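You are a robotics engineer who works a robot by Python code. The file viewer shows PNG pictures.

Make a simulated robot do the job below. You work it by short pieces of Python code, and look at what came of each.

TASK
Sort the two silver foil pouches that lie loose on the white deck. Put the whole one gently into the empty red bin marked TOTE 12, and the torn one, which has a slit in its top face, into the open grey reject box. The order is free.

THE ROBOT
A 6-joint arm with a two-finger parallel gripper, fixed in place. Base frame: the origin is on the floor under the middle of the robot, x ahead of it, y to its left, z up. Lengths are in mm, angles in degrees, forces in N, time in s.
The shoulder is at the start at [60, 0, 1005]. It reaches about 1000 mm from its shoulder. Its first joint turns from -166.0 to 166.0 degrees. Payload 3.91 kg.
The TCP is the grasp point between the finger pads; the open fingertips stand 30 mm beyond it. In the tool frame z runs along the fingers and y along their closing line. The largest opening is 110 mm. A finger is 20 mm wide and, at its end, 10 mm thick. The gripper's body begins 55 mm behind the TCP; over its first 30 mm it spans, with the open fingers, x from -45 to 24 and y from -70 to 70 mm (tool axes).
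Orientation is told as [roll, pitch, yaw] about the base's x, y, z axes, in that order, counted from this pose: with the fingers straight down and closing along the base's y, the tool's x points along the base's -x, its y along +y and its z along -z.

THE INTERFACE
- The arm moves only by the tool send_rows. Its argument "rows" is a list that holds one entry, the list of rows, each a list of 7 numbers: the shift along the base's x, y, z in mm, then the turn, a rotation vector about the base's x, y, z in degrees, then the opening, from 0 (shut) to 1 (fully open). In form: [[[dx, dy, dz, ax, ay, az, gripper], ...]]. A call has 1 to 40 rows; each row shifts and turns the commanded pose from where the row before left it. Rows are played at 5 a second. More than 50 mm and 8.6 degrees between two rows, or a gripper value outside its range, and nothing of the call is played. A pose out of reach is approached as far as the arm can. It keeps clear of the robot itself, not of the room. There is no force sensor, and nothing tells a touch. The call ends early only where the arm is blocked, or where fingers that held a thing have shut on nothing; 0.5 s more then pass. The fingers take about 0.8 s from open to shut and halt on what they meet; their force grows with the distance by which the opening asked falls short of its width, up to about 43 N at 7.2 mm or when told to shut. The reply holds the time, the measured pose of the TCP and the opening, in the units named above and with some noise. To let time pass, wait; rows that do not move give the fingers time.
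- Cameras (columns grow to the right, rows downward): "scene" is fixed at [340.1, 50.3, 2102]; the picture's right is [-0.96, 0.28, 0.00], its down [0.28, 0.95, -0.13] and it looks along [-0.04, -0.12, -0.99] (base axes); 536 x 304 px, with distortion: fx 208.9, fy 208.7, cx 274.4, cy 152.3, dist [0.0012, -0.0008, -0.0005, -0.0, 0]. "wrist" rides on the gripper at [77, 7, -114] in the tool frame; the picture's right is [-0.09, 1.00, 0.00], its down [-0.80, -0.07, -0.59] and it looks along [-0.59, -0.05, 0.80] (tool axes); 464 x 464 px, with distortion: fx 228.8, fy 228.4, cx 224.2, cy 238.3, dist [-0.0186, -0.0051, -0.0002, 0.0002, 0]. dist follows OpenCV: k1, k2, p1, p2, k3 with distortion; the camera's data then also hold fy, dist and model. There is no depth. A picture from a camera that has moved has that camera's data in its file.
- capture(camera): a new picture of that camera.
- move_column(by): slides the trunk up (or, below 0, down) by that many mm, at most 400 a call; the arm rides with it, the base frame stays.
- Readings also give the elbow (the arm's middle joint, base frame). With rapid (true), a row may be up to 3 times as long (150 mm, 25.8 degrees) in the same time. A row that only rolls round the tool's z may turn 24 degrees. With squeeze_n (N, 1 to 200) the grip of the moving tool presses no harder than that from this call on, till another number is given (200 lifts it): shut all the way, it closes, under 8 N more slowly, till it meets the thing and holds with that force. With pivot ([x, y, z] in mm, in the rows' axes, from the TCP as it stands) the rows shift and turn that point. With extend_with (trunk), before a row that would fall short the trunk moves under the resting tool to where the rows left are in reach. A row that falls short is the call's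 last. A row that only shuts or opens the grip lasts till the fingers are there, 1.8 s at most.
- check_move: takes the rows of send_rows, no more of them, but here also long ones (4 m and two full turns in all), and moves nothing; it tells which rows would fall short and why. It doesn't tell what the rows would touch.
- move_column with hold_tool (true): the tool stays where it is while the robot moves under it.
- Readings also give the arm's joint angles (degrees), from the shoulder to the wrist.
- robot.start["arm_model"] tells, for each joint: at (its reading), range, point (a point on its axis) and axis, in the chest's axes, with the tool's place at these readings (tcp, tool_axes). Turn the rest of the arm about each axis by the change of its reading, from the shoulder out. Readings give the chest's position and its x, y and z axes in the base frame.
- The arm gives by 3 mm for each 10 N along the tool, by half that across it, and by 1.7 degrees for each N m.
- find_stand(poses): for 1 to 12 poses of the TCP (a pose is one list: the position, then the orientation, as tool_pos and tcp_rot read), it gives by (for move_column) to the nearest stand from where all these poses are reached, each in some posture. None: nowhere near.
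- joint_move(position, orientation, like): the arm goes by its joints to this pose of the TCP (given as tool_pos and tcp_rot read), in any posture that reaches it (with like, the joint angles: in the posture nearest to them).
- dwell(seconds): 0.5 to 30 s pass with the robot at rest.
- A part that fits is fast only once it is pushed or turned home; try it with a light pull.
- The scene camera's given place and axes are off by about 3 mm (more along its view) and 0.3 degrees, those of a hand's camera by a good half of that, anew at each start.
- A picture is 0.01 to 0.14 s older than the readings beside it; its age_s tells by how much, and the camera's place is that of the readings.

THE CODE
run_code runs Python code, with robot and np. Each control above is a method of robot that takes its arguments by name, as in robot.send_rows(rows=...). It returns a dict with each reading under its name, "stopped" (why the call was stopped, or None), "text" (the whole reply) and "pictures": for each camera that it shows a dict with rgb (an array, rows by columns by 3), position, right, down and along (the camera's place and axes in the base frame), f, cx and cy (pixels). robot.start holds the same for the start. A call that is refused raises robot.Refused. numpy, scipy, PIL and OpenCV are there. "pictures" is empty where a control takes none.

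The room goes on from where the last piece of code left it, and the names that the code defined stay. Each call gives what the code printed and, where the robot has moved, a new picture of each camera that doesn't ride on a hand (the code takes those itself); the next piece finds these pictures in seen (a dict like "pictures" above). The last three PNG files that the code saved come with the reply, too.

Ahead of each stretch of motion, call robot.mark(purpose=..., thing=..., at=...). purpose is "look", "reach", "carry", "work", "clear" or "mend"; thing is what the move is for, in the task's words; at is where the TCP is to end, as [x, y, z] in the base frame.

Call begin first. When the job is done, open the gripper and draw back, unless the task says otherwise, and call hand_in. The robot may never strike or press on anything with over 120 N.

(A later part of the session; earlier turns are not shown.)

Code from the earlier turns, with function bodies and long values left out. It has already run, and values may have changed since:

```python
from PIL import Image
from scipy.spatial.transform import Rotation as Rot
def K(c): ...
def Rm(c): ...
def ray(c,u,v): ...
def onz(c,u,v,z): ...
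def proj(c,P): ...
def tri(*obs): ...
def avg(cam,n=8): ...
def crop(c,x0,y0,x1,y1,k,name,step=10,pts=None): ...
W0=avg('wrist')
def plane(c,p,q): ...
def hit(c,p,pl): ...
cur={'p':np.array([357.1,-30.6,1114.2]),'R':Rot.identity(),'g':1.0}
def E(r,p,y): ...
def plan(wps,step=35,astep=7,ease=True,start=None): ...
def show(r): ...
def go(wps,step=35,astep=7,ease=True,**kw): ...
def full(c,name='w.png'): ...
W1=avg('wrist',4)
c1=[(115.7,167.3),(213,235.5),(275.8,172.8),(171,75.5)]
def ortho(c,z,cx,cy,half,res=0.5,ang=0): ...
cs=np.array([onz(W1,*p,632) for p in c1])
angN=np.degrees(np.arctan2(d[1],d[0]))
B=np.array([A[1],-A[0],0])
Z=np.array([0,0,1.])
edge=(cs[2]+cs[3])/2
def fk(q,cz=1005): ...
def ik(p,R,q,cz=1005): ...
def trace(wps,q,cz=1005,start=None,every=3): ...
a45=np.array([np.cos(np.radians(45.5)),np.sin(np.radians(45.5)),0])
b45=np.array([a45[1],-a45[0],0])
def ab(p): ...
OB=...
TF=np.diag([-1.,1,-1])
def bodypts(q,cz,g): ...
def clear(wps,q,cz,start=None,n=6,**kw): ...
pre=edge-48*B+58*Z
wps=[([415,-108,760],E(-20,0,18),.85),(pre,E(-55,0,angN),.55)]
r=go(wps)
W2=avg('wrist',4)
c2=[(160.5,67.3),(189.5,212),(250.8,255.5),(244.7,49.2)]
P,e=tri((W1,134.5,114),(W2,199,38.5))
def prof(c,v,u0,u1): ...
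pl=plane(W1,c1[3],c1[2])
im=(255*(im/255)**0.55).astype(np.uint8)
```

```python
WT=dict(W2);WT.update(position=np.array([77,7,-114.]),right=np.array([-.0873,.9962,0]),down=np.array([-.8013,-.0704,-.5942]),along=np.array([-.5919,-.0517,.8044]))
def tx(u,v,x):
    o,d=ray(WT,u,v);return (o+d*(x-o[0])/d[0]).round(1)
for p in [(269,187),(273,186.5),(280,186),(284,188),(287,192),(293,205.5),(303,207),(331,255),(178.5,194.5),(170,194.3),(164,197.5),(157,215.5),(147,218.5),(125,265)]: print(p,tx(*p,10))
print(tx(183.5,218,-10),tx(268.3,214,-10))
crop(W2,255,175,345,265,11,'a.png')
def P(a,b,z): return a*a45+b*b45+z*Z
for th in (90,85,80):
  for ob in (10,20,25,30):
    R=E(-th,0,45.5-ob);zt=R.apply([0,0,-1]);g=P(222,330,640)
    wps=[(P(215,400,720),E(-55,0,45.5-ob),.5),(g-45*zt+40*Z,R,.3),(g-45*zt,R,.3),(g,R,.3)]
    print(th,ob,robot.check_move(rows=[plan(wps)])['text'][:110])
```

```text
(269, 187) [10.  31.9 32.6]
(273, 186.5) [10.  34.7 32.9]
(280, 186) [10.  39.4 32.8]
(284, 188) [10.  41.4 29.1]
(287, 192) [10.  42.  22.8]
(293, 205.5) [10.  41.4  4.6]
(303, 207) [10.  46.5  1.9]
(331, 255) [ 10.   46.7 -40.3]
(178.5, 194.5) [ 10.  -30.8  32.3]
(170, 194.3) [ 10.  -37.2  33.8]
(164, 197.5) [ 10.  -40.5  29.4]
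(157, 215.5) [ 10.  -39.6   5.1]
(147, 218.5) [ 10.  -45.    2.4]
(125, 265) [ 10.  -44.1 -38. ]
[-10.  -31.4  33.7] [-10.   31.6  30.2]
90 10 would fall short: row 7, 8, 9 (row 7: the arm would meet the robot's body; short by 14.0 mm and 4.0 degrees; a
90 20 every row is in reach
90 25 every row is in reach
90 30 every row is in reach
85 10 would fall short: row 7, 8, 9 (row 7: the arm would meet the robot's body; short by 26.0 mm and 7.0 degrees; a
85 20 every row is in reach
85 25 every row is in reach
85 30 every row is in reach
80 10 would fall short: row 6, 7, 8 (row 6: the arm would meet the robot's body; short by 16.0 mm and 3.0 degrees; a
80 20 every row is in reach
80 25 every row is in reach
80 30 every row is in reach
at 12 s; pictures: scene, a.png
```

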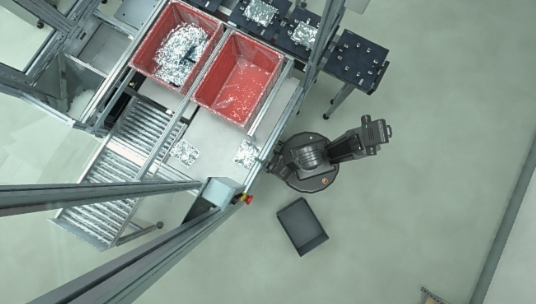

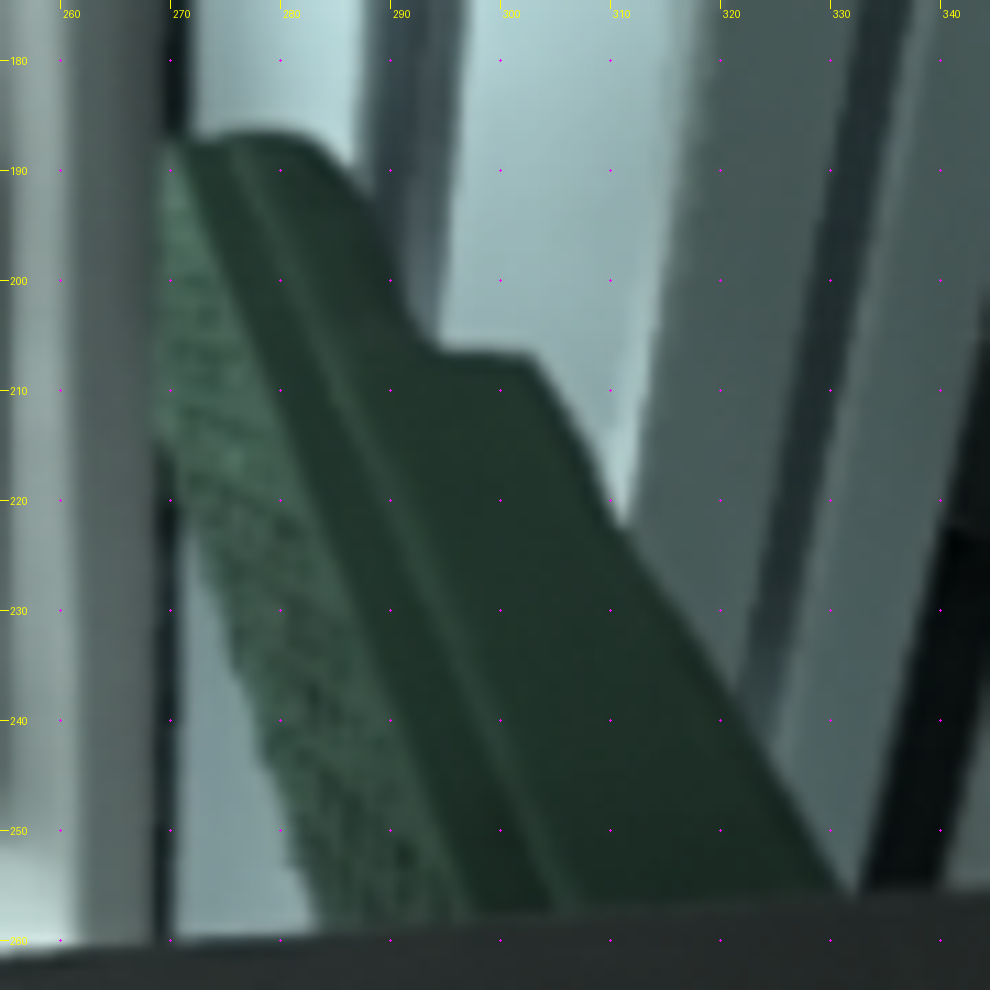

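```python
OB['deck']=[(-450,560),(373,957),(0,626)];OB['frail']=[(-450,560),(326,373),(0,614)];OB['door']=[(-450,470),(312,330),(0,570)];OB['post1']=[(76,116),(441,495),(600,824)]
def tcp_for(pt,R,v): return np.array(pt)-R.apply(TF@np.array(v,float))
Rh=E(-45,0,45.5-20);gh=.55;vh=[10,55*gh+10,30]
wps=[(tcp_for(P(213,372,668),E(-52,0,37),vh),E(-52,0,37),gh),(tcp_for(P(215,480,668),Rh,vh),Rh,gh),(tcp_for(P(215,535,660),Rh,vh),Rh,gh),(tcp_for(P(215,541,636),Rh,vh),Rh,gh)]
print(robot.check_move(rows=[plan(wps)])['text'])
q=clear(wps+[(tcp_for(P(215,538,629),Rh,vh),Rh,gh),(tcp_for(P(215,465,629),Rh,vh),Rh,gh)],r['joint angles'],725,n=7)
```

```text
every row is in reach
('fing', 'deck') (3, [495.0, -175.0, 679.0])
('cam', 'post1') (33, [548.0, -227.0, 682.0])
('fing', 'frail') (34, [399.0, -85.0, 698.0])
('cam', 'rail1') (41, [540.0, -220.0, 711.0])
('hand', 'deck') (42, [524.0, -204.0, 679.0])
('wrist', 'ctrl') (50, [504.0, -185.0, 679.0])
('hand', 'frail') (55, [495.0, -175.0, 679.0])
q end [  6.  30.   0. 118. -84.  37.  42.]
at 12 s; pictures: scene
```

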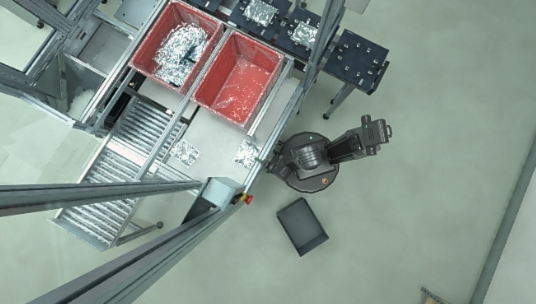

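```python
wps[-1]=(tcp_for(P(215,540,631),Rh,vh),Rh,gh)
robot.mark(purpose='reach',thing='whole silver foil pouch',at=wps[-1][0].round().tolist())
r=go(wps,step=30);print(cur['p'])
W3=avg('wrist',4);full(W3)
CN=np.array([tri((W1,*a),(W2,*b))[0] for a,b in zip(c1,c2)])
crop(W3,200,60,400,280,5,'a.png',pts=proj(W3,CN))
crop(W3,90,130,200,280,7,'b.png')
```

```text
{'stopped': None, 't': 14.7, 'tool_pos': [548.7, -229.2, 682.6], 'tcp_rot': [-44.8, 0.2, 25.1], 'opening': 59.9, 'joint angles': [11.4, 35.1, 0.0, 107.4, -80.0, 35.1, 31.7], 'elbow': [262.4, -39.8, 1104.8], 'trunk travel left (down, up)': [-140.0, 400.0]}
[ 547.9968647  -227.37884298  680.67425138]
at 15 s; pictures: scene, w.png, a.png, b.png
```

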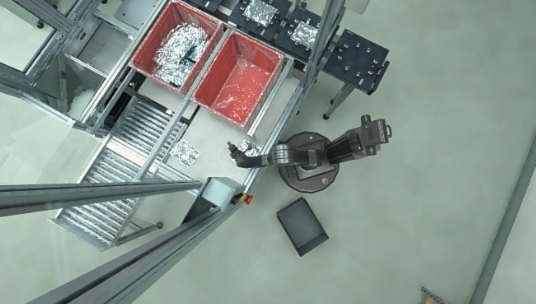

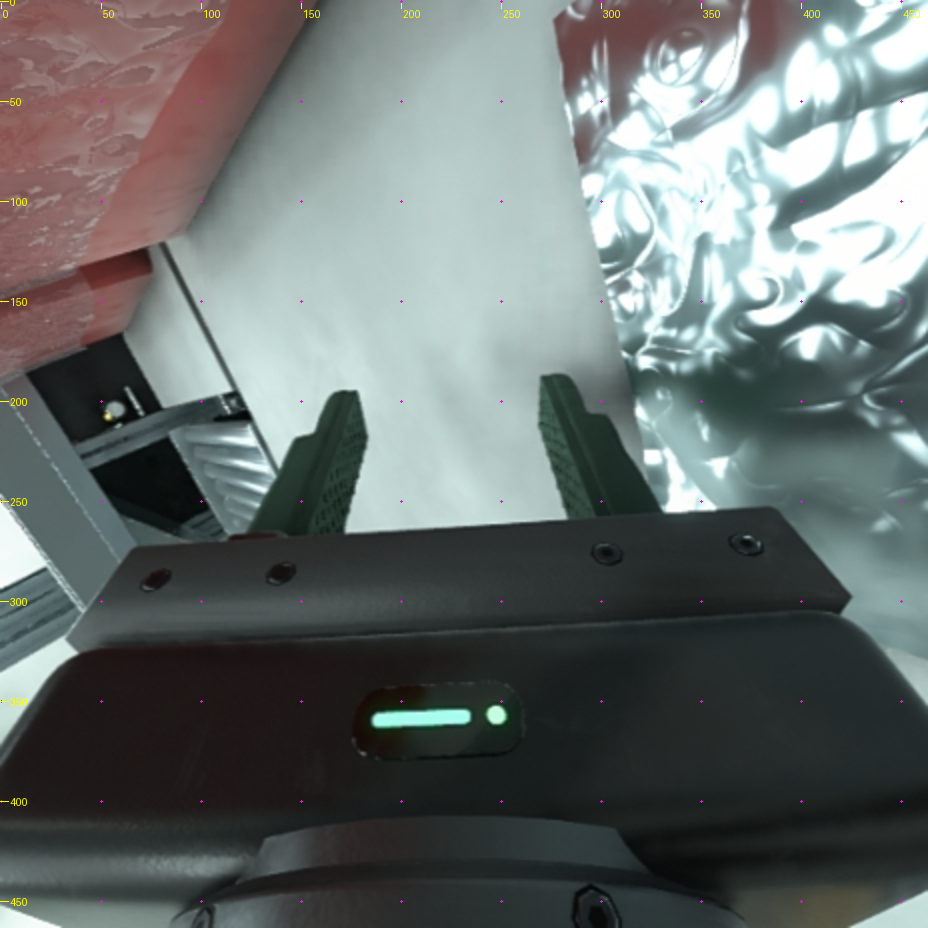

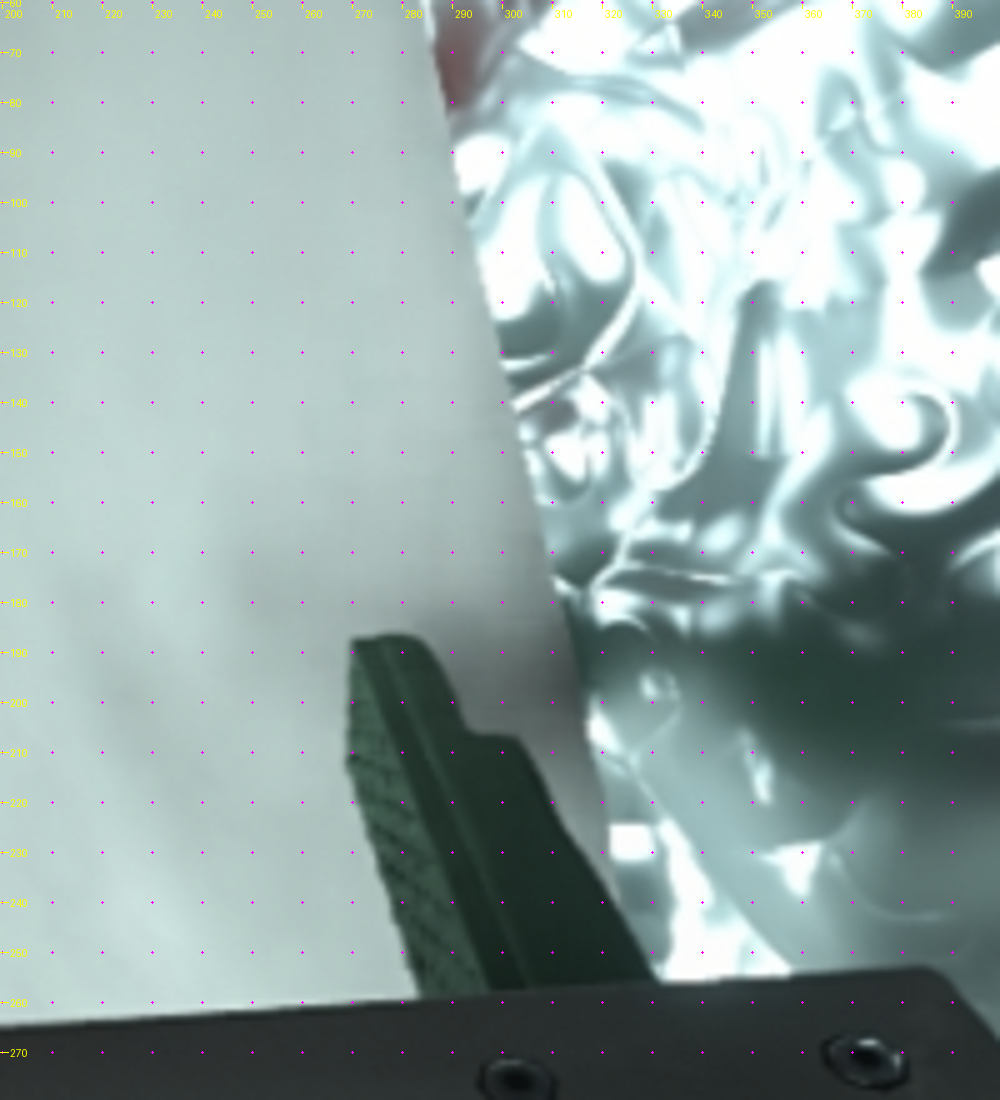

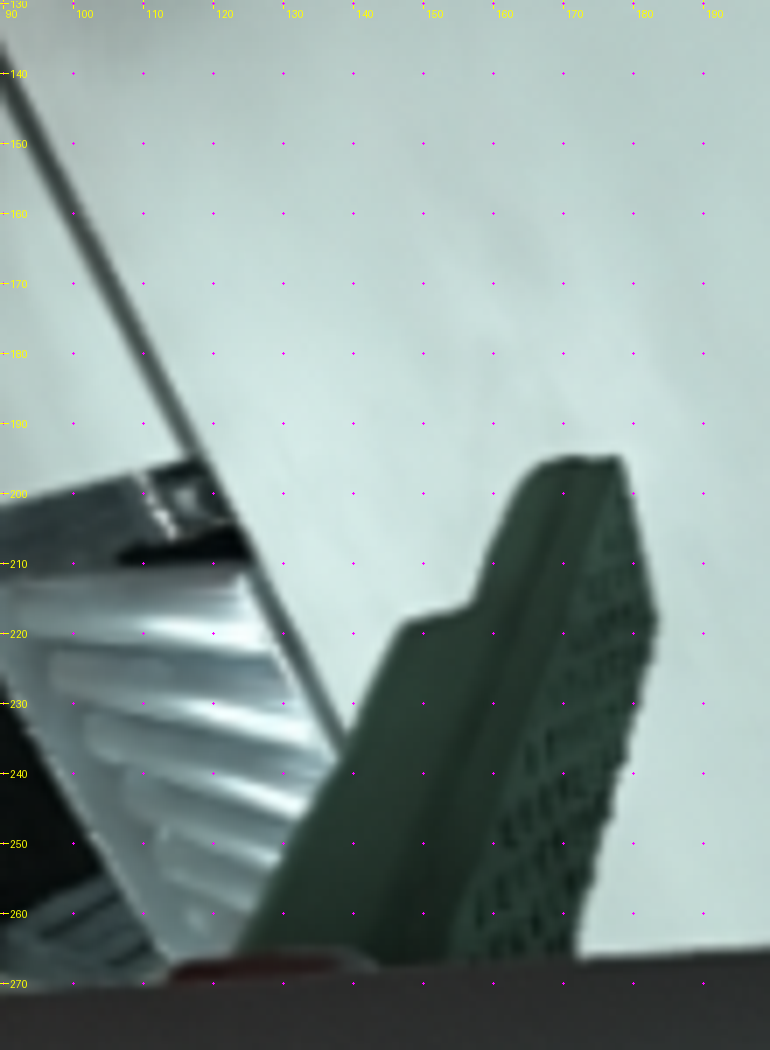

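```python
def meas(n=8):
    rs=[robot.capture(camera='wrist') for _ in range(n)]
    p=np.mean([x['tool_pos'] for x in rs],0);R=Rot.concatenate([E(*x['tcp_rot']) for x in rs]).mean()
    return p,R,np.std([x['tool_pos'] for x in rs],0),np.mean([x['opening'] for x in rs])
p,R,sd,o=meas();print(p-cur['p'],(R*cur['R'].inv()).as_rotvec(degrees=True),sd,o)
print('corner',ab(tri((W1,*c1[0]),(W2,*c2[0]),(W3,276,9.5))[0]),ab(onz(W3,276,9.5,633.2)),ab(onz(W3,315,195,633.2)))
print('tip',ab(p+R.apply(TF@np.array(vh))))
cur['p']=p.copy()
wps=[(tcp_for(P(215,531,628),Rh,vh),Rh,gh),(tcp_for(P(215,485,628),Rh,vh),Rh,gh)]
robot.mark(purpose='work',thing='whole silver foil pouch',at=wps[-1][0].round().tolist())
r=go(wps,step=9);print(cur['p'])
W4=avg('wrist',4);full(W4)
```

```text
Traceback (most recent call last):
  File "code20", line 6, in <module>
    p,R,sd,o=meas();print(p-cur['p'],(R*cur['R'].inv()).as_rotvec(degrees=True),sd,o)
             ~~~~^^
  File "code20", line 4, in meas
    p=np.mean([x['tool_pos'] for x in rs],0);R=Rot.concatenate([E(*x['tcp_rot']) for x in rs]).mean()
               ~^^^^^^^^^^^^
KeyError: 'tool_pos'
at 15 s; pictures: none, as the robot has not moved
```

```python
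RC=Rm(WT)  # rows: camera axes in tool frame
def toolof(c):
    M=Rm(c).T@RC   # base <- tool
    R=Rot.from_matrix(M@TF);return c['position']-R.apply(TF@np.array([77,7,-114.])),R
def meas(n=8):
    xs=[toolof(robot.capture(camera='wrist')['pictures']['wrist']) for _ in range(n)]
    return np.mean([x[0] for x in xs],0),Rot.concatenate([x[1] for x in xs]).mean(),np.std([x[0] for x in xs],0)
p,R,sd=meas();print(p,p-cur['p'],(R*cur['R'].inv()).as_rotvec(degrees=True),sd)
print(toolof(W1)[0],toolof(W2)[0],toolof(W0)[0])
print('corner',ab(tri((W1,*c1[0]),(W2,*c2[0]),(W3,276,9.5))[0]),ab(onz(W3,276,9.5,633.2)),ab(onz(W3,315,195,633.2)))
print('tip',ab(p+R.apply(TF@np.array(vh))))
```

```text
[ 549.51908505 -228.59333429  683.68661116] [ 1.52222035 -1.21449131  3.01235978] [ 0.29459993  0.12189227 -0.32811543] [0. 0. 0.]
[ 440.21575074 -120.8758304   830.32960327] [390.88504275 -78.76002912 691.91948569] [ 357.00149309  -30.48296628 1114.69996384]
corner [126.35928841 519.21958768 631.7       ] [127.89834104 519.56313772 633.2       ] [222.79069933 519.90960585 633.2       ]
tip [215.36819284 541.64353563 634.05063402]
at 15 s; pictures: none, as the robot has not moved
```

```python
cur['p']=cur['p']+[.8,-1.3,2.1]
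wps=[(tcp_for(P(215,531,628),Rh,vh),Rh,gh),(tcp_for(P(215,485,628),Rh,vh),Rh,gh)]
robot.mark(purpose='work',thing='whole silver foil pouch',at=wps[-1][0].round().tolist())
r=go(wps,step=9);print(cur['p'])
W4=avg('wrist',4);full(W4);print(toolof(W4)[0])
```

```text
{'stopped': None, 't': 16.8, 'tool_pos': [507.4, -188.8, 678.2], 'tcp_rot': [-44.9, 0.1, 25.1], 'opening': 59.9, 'joint angles': [7.3, 31.6, 0.0, 115.6, -83.7, 36.7, 40.2], 'elbow': [239.1, -22.6, 1119.7], 'trunk travel left (down, up)': [-140.0, 400.0]}
[ 508.76809    -188.82883344  677.67425138]
[ 508.03751084 -188.74684481  677.32109414]
at 17 s; pictures: scene, w.png
```

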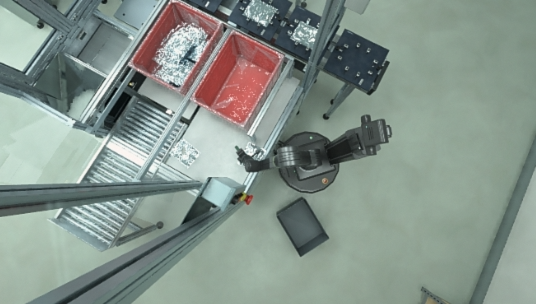

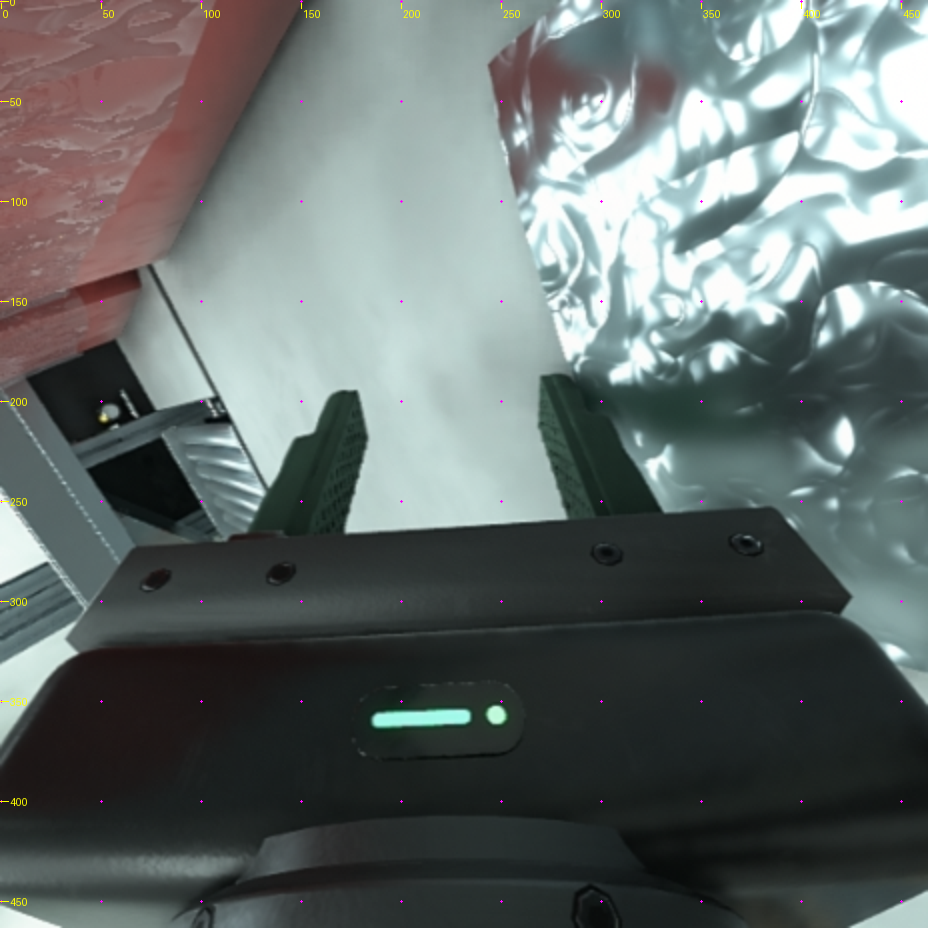

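```python
print([ab(onz(W4,*p,632.5)).round(1) for p in [(243.3,31.5),(258,100),(283,180)]])
print([ab(onz(W3,*p,632.5)).round(1) for p in [(276,9.5),(289,85),(309.5,174)]])
S2=avg('scene',6);crop(S2,215,125,285,185,14,'a.png',pts=proj(S2,CN-36*b45))
crop(W4,230,20,330,230,5,'b.png')
```

```text
[array([127.3, 479.5, 632.5]), array([160.2, 481.6, 632.5]), array([208.5, 478.4, 632.5])]
[array([127.6, 520. , 632.5]), array([160.6, 522. , 632.5]), array([209.6, 521.1, 632.5])]
at 17 s; pictures: a.png, b.png
```

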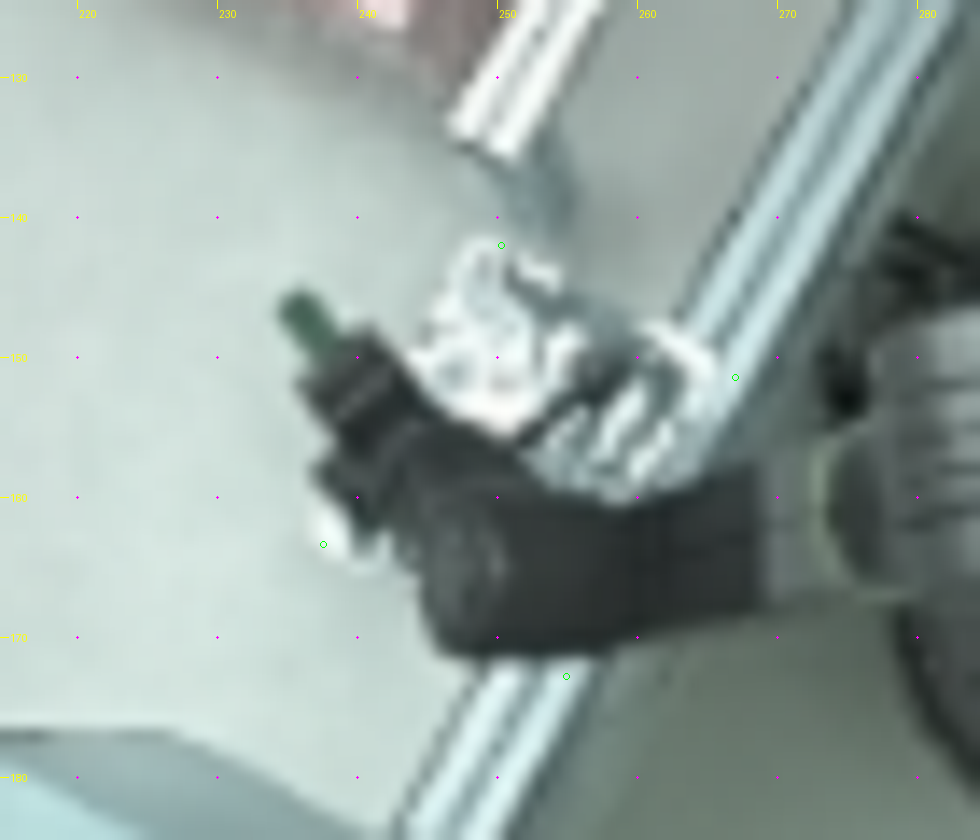

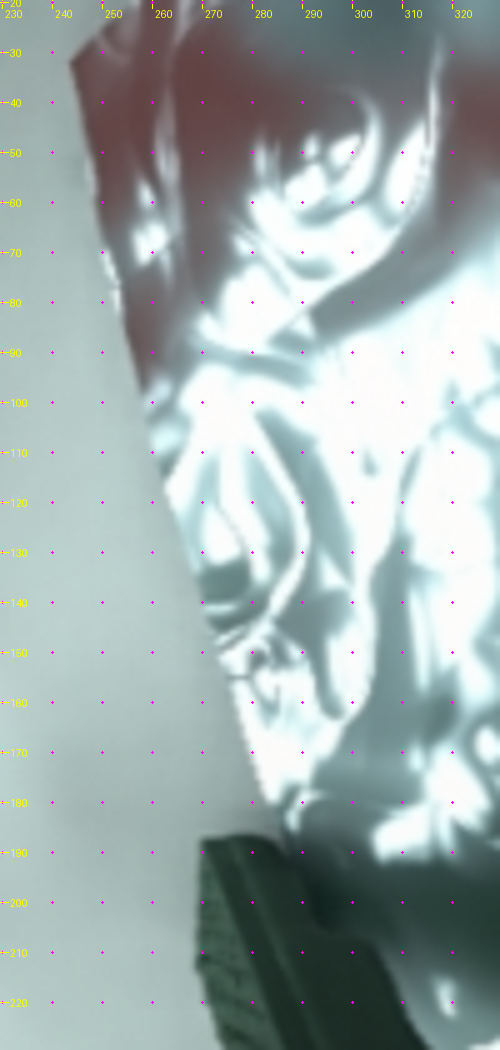

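```python
Rp=E(-88,0,45.5-24);gp=.36;vp=[0,55*gp+10,30];zt=Rp.apply([0,0,-1]);zh=np.array([zt[0],zt[1],0]);zh/=np.linalg.norm(zh)
w1=[(tcp_for(P(215,469,628),Rh,vh),Rh,gh)]
tipG=P(210,352,617)
Rm1=E(-68,0,45.5-24)
w2=[(tcp_for(P(215,472,660),Rh,vh),Rh,gh),(tcp_for(P(218,420,690),E(-55,0,23),vh),E(-55,0,23),.5),(tcp_for(P(225,340,675),Rm1,vp),Rm1,.4),(tcp_for(tipG-58*zh+30*Z,Rp,vp),Rp,gp),(tcp_for(tipG-58*zh,Rp,vp),Rp,gp)]
w3=[(tcp_for(tipG,Rp,vp),Rp,gp)]
print(robot.check_move(rows=[plan(w1+w2+w3)])['text'])
q=clear(w1+w2+w3,r['joint angles'],725,n=9)
```

```text
every row is in reach
('fing', 'deck') (2, [499.0, -180.0, 678.0])
('fing', 'frail') (3, [388.0, -70.0, 648.0])
('hand', 'door') (23, [388.0, -70.0, 648.0])
('hand', 'frail') (35, [388.0, -70.0, 648.0])
('hand', 'deck') (41, [499.0, -180.0, 678.0])
('wrist', 'ctrl') (43, [467.0, -141.0, 735.0])
('fing', 'door') (47, [373.0, -34.0, 648.0])
('upper', 'estop') (54, [388.0, -70.0, 648.0])
('wrist', 'estop') (54, [447.0, -118.0, 735.0])
q end [-27.  55.   0. 134. -85.  87.  99.]
at 17 s; pictures: scene
```

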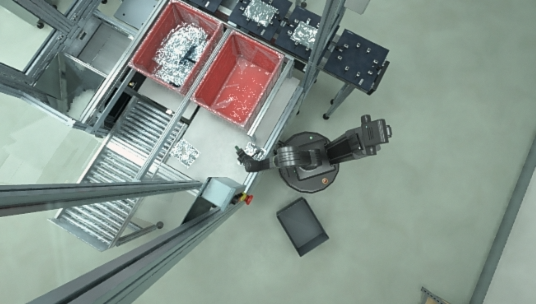

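```python
robot.mark(purpose='work',thing='whole silver foil pouch',at=w1[-1][0].round().tolist())
r=go(w1,step=8,ease=False)
W5=avg('wrist',2)
robot.mark(purpose='reach',thing='whole silver foil pouch',at=w2[-1][0].round().tolist())
r=go(w2,step=28,astep=6);print(cur['p'])
W6=avg('wrist',4);full(W6);print(toolof(W6)[0],ab(W6['position']))
S2=avg('scene',6);crop(S2,205,125,325,225,10,'a.png',pts=proj(S2,CN-58*b45))
crop(W6,200,60,310,240,6,'b.png')
```

```text
{'stopped': None, 't': 17.7, 'tool_pos': [495.1, -177.5, 676.2], 'tcp_rot': [-44.8, 0.2, 25.2], 'opening': 59.9, 'joint angles': [6.0, 30.6, 0.0, 117.7, -84.0, 37.3, 42.1], 'elbow': [232.7, -15.5, 1123.3], 'trunk travel left (down, up)': [-140.0, 400.0]}
{'stopped': None, 't': 21.6, 'tool_pos': [365.8, -14.9, 646.3], 'tcp_rot': [-87.8, -0.2, 21.2], 'opening': 38.9, 'joint angles': [-41.6, 55.1, 0.0, 132.4, -70.1, 85.3, 97.3], 'elbow': [304.9, 214.8, 1010.7], 'trunk travel left (down, up)': [-140.0, 400.0]}
[366.39085664 -16.04536321 647.82883155]
[365.99171479 -14.59820308 646.69460778] [222.5538247  135.59046837 643.8       ]
at 22 s; pictures: scene, w.png, a.png, b.png
```

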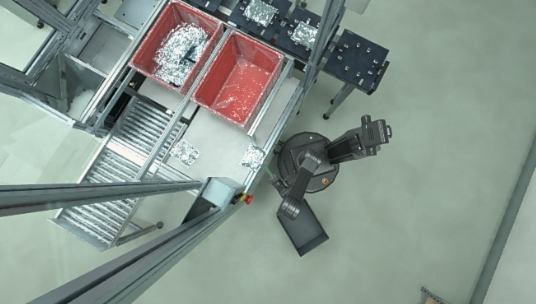

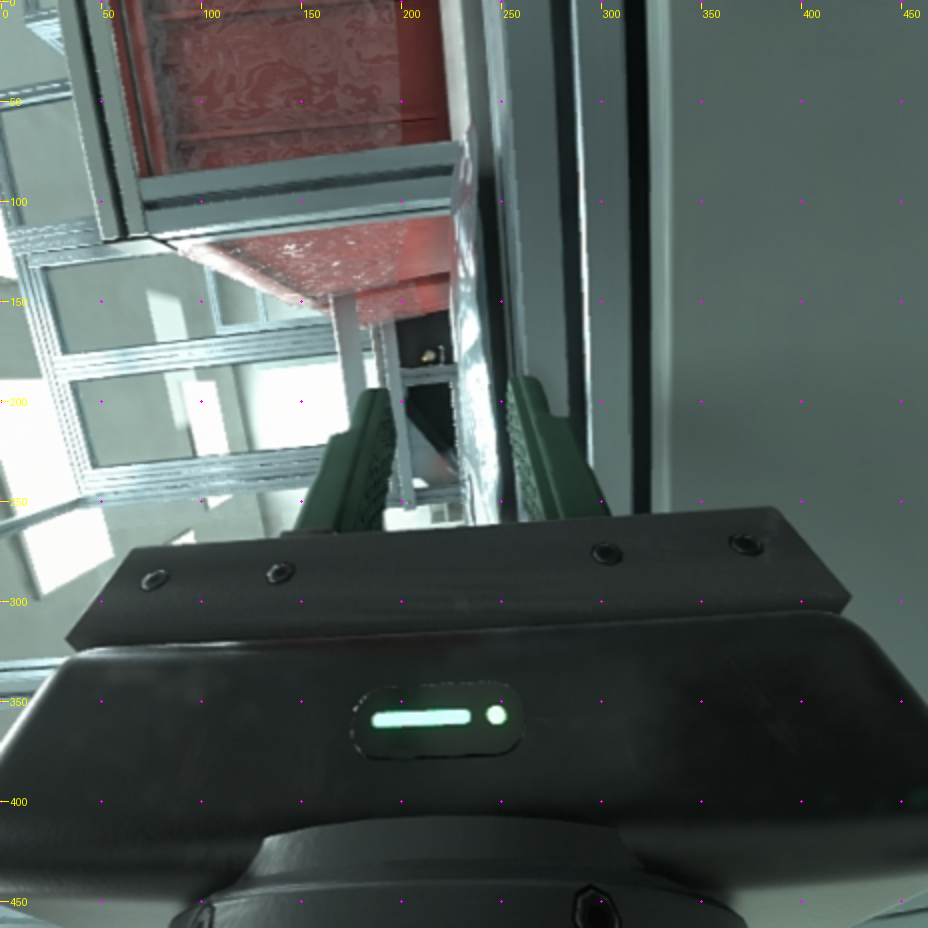

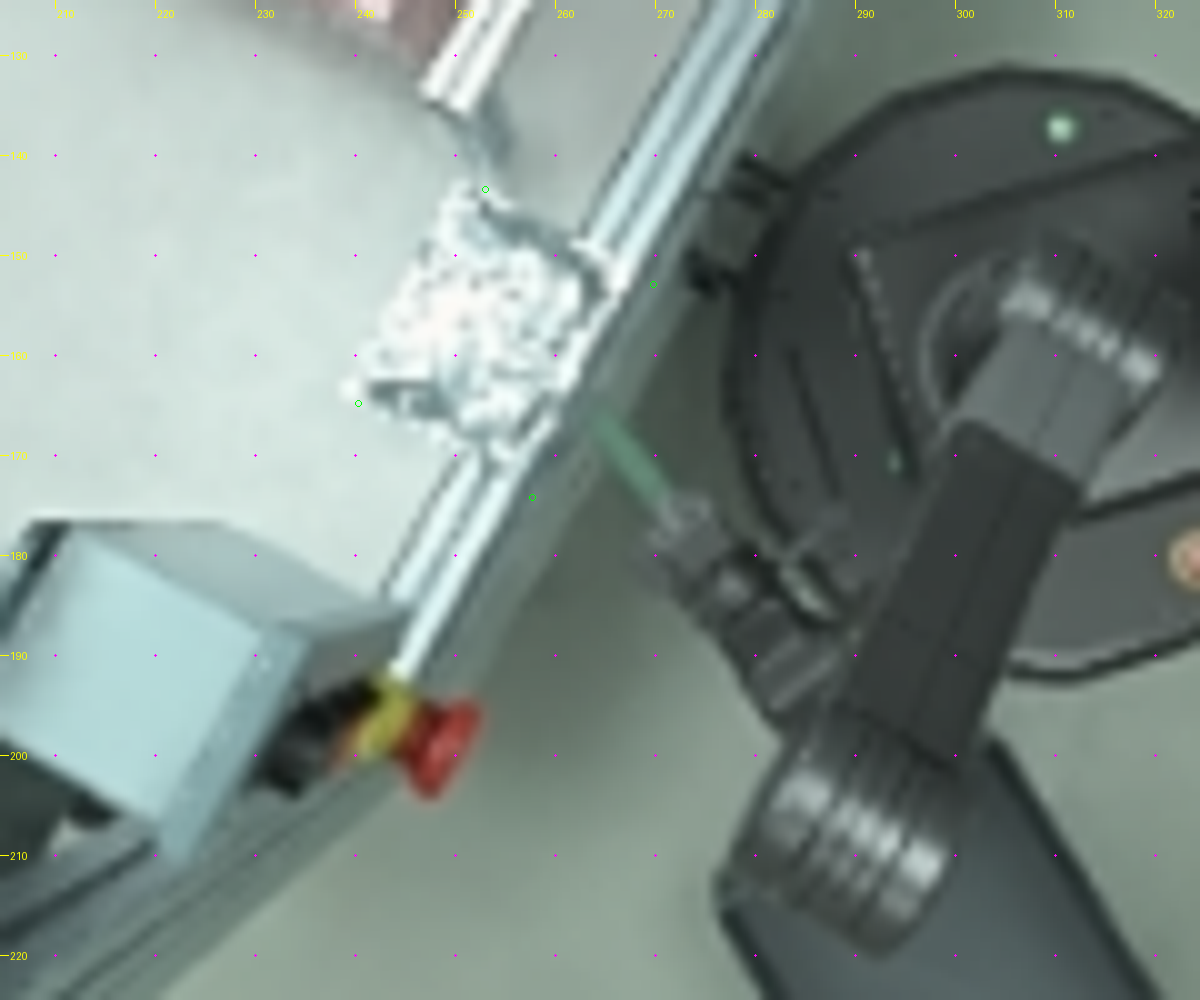

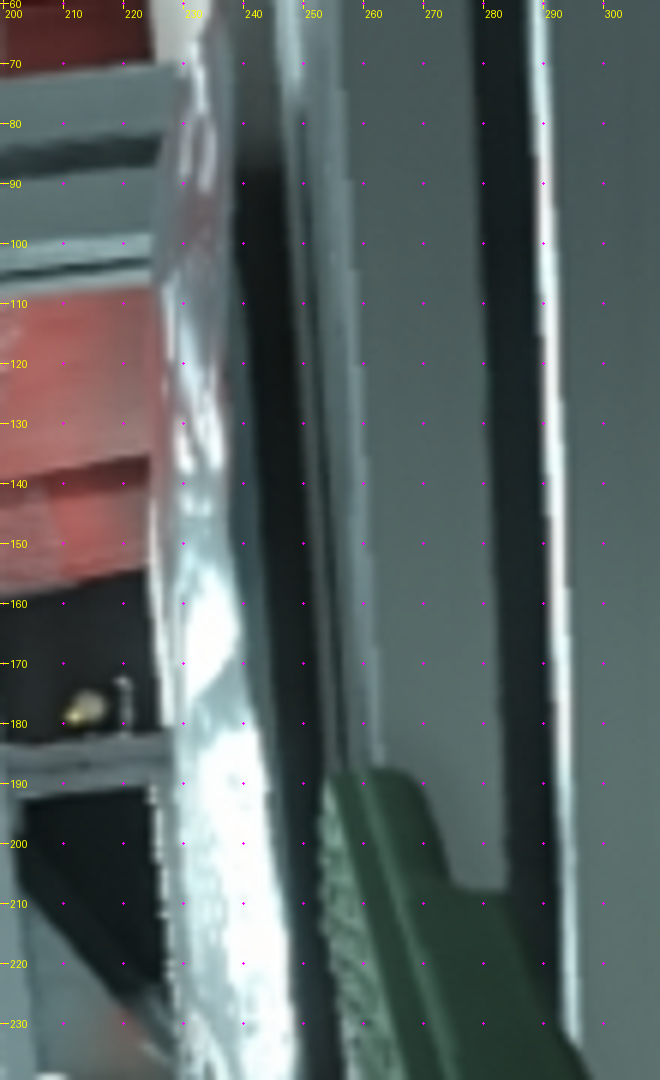

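```python
def onb(c,u,v,b):
    o,d=ray(c,u,v);return ab(o+d*(b-o@b45)/(d@b45)).round(1)
prof(W6,180,222,275)
print('rail outer top',onb(W6,263,180,327),onb(W6,261,180,329),onb(W6,257,75,327),'inner',onb(W6,253,180,371),'slot',onb(W6,256,180,349))
print('side slot',onb(W6,283,180,327),onb(W6,294.5,180,327),'bottom',onb(W6,315,180,327))
print('seam',[onb(W6,u,v,322).tolist() for u,v in [(235,62),(238,95),(237,140),(241.5,178),(246,210),(249,240)]])
print('belly',onb(W6,245.5,178,355),onb(W6,243,145,355),'top',onb(W6,224.5,150,370),onb(W6,226,180,370),onb(W6,225,200,370))
p,R=toolof(W6);print('tip bottom',ab(p+R.apply(TF@np.array([0,19.5+10,30]))),'tip top',ab(p+R.apply(TF@np.array([0,19.5,30]))))
print([tx(*p_,10) for p_ in [(254,188),(272,199),(274,207),(284,208),(193.5,193.5)]])
```

```text
180 [(222, 54), (223, 39), (224, 43), (225, 47), (226, 84), (227, 158), (228, 182), (229, 179), (230, 194), (231, 203), (232, 185), (233, 194), (234, 209), (235, 193), (236, 200), (237, 205), (238, 201), (239, 208), (240, 221), (241, 222), (242, 174), (243, 112), (244, 91), (245, 80), (246, 48), (247, 36), (248, 35), (249, 33), (250, 31), (251, 28), (252, 28), (253, 42), (254, 69), (255, 76), (256, 49), (257, 57), (258, 85), (259, 90), (260, 89), (261, 105), (262, 123), (263, 107), (264, 97), (265, 97), (266, 97), (267, 97), (268, 98), (269, 99), (270, 99), (271, 100), (272, 100), (273, 100), (274, 101)]
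rail outer top [218.6 327.  612.2] [218.4 329.  613.5] [141.6 327.  611.5] inner [216.7 371.  614.8] slot [217.5 349.  614.8]
side slot [220.2 327.  596. ] [221.1 327.  586.7] bottom [222.7 327.  570. ]
seam [[133.6, 322.0, 627.6], [155.7, 322.0, 627.3], [187.0, 322.0, 630.8], [215.5, 322.0, 629.8], [241.0, 322.0, 628.2], [266.2, 322.0, 627.7]]
belly [214.6 355.  623.6] [185.5 355.  623.5] top [185.7 370.  640.4] [214.1 370.  641.7] [233.6 370.  644.6]
tip bottom [234.42057781 297.64334106 616.06380301] tip top [234.2302214  297.97912154 626.05635103]
[array([10. , 21.7, 32.9]), array([10. , 31. , 14.7]), array([10. , 30.4,  4.5]), array([10. , 35.8,  2.4]), array([ 10. , -20.2,  31.9])]
at 22 s; pictures: none, as the robot has not moved
```

```python
cur['p']=cur['p']+[-.5,1.2,-1.2]
tg=cur['p']+40*zh+0.5*Z
robot.mark(purpose='reach',thing='whole silver foil pouch',at=(tg+15*zh).round().tolist())
r=go([(tg,Rp,gp)],step=9);print(cur['p'])
W7=avg('wrist',4);p,R=toolof(W7);print(p,'tip bottom',ab(p+R.apply(TF@np.array([0,29.5,30]))))
crop(W7,190,130,320,265,8,'b.png');full(W7);prof(W7,180,222,280)
```

```text
{'stopped': None, 't': 23.5, 'tool_pos': [379.8, -52.9, 646.7], 'tcp_rot': [-87.8, -0.2, 21.3], 'opening': 38.9, 'joint angles': [-31.6, 55.1, 0.0, 134.0, -80.2, 86.2, 99.3], 'elbow': [334.5, 171.0, 1014.1], 'trunk travel left (down, up)': [-140.0, 400.0]}
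[380.55090571 -52.06206593 647.12883155]
[380.92812335 -53.18405442 647.75484772] tip bottom [217.34959133 335.36864406 617.15420895]
180 [(222, 61), (223, 36), (224, 37), (225, 38), (226, 65), (227, 153), (228, 243), (229, 245), (230, 219), (231, 209), (232, 235), (233, 234), (234, 247), (235, 253), (236, 254), (237, 254), (238, 254), (239, 254), (240, 254), (241, 254), (242, 254), (243, 254), (244, 254), (245, 248), (246, 172), (247, 108), (248, 95), (249, 95), (250, 89), (251, 65), (252, 45), (253, 39), (254, 37), (255, 35), (256, 33), (257, 31), (258, 28), (259, 29), (260, 50), (261, 72), (262, 73), (263, 62), (264, 40), (265, 41), (266, 81), (267, 86), (268, 87), (269, 93), (270, 104), (271, 115), (272, 121), (273, 119), (274, 101), (275, 97), (276, 98), (277, 98), (278, 98), (279, 98)]
at 23 s; pictures: scene, b.png, w.png
```

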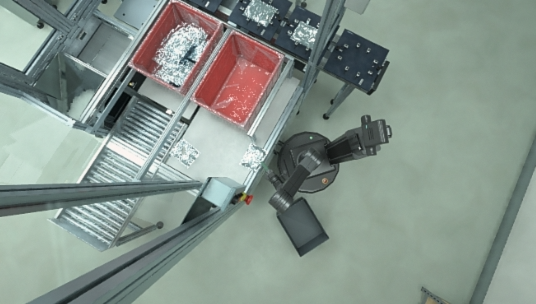

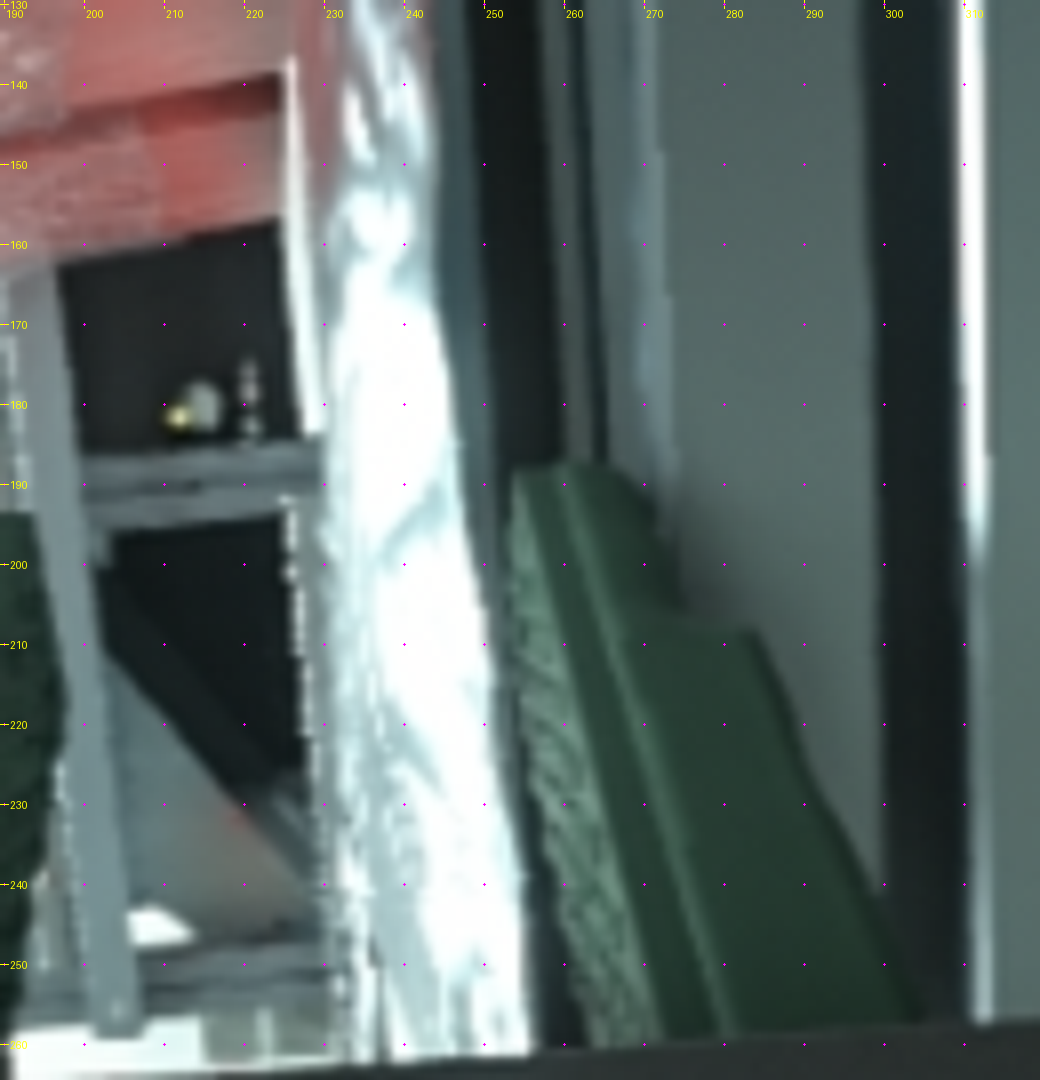

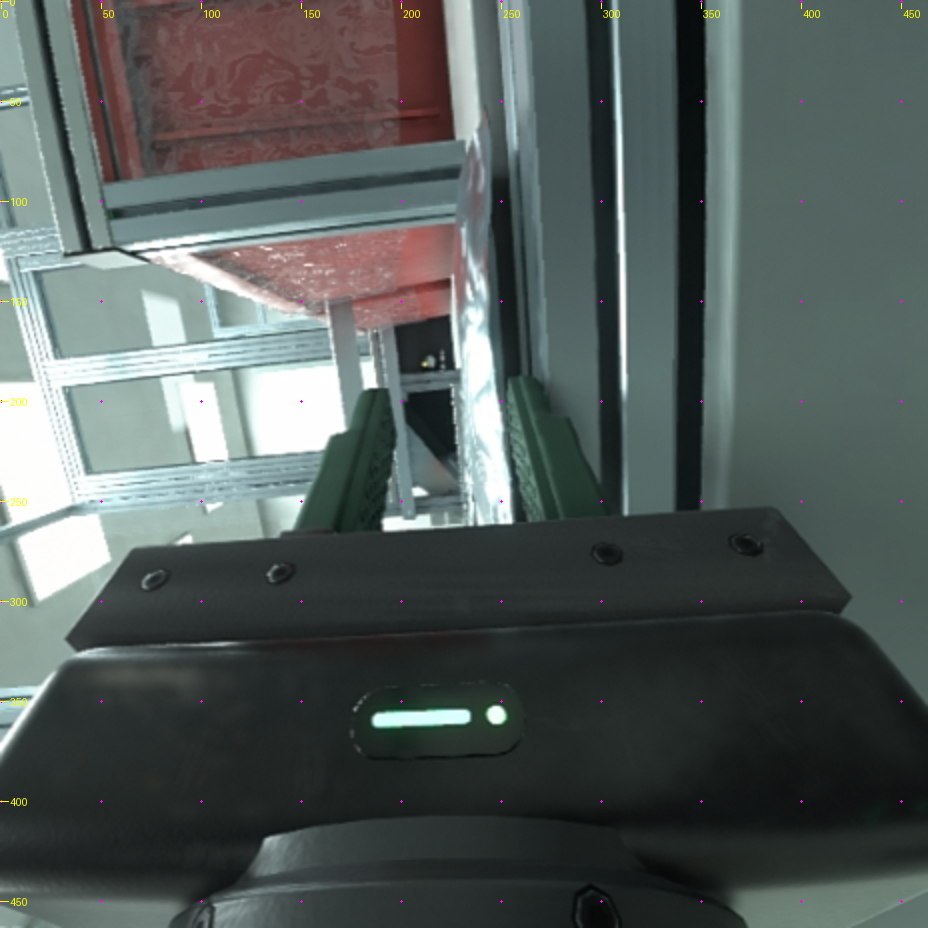

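```python
r=go([(cur['p']+12*zh,Rp,gp)],step=6,ease=False)
W8=avg('wrist',2)
r=robot.send_rows(rows=[[[0,0,0,0,0,0,0.0]]],squeeze_n=25);cur['g']=0.;show(r)
W9=avg('wrist',4)
crop(W8,190,40,320,265,5,'a.png');crop(W9,190,40,320,265,5,'b.png')
S2=avg('scene',6);crop(S2,225,130,295,190,14,'c.png')
```

```text
{'stopped': None, 't': 24.3, 'tool_pos': [383.8, -64.8, 647.5], 'tcp_rot': [-87.8, -0.2, 21.3], 'opening': 38.9, 'joint angles': [-28.4, 55.1, 0.0, 134.3, -83.4, 86.7, 99.6], 'elbow': [345.8, 151.7, 1014.0], 'trunk travel left (down, up)': [-140.0, 400.0]}
{'stopped': None, 't': 26.1, 'tool_pos': [384.8, -63.9, 647.2], 'tcp_rot': [-87.9, 0.1, 21.3], 'opening': 1.7, 'joint angles': [-28.5, 55.3, 0.0, 134.3, -83.3, 86.7, 99.4], 'elbow': [344.2, 157.0, 1011.9], 'trunk travel left (down, up)': [-140.0, 400.0]}
at 27 s; pictures: scene, a.png, b.png, c.png
```

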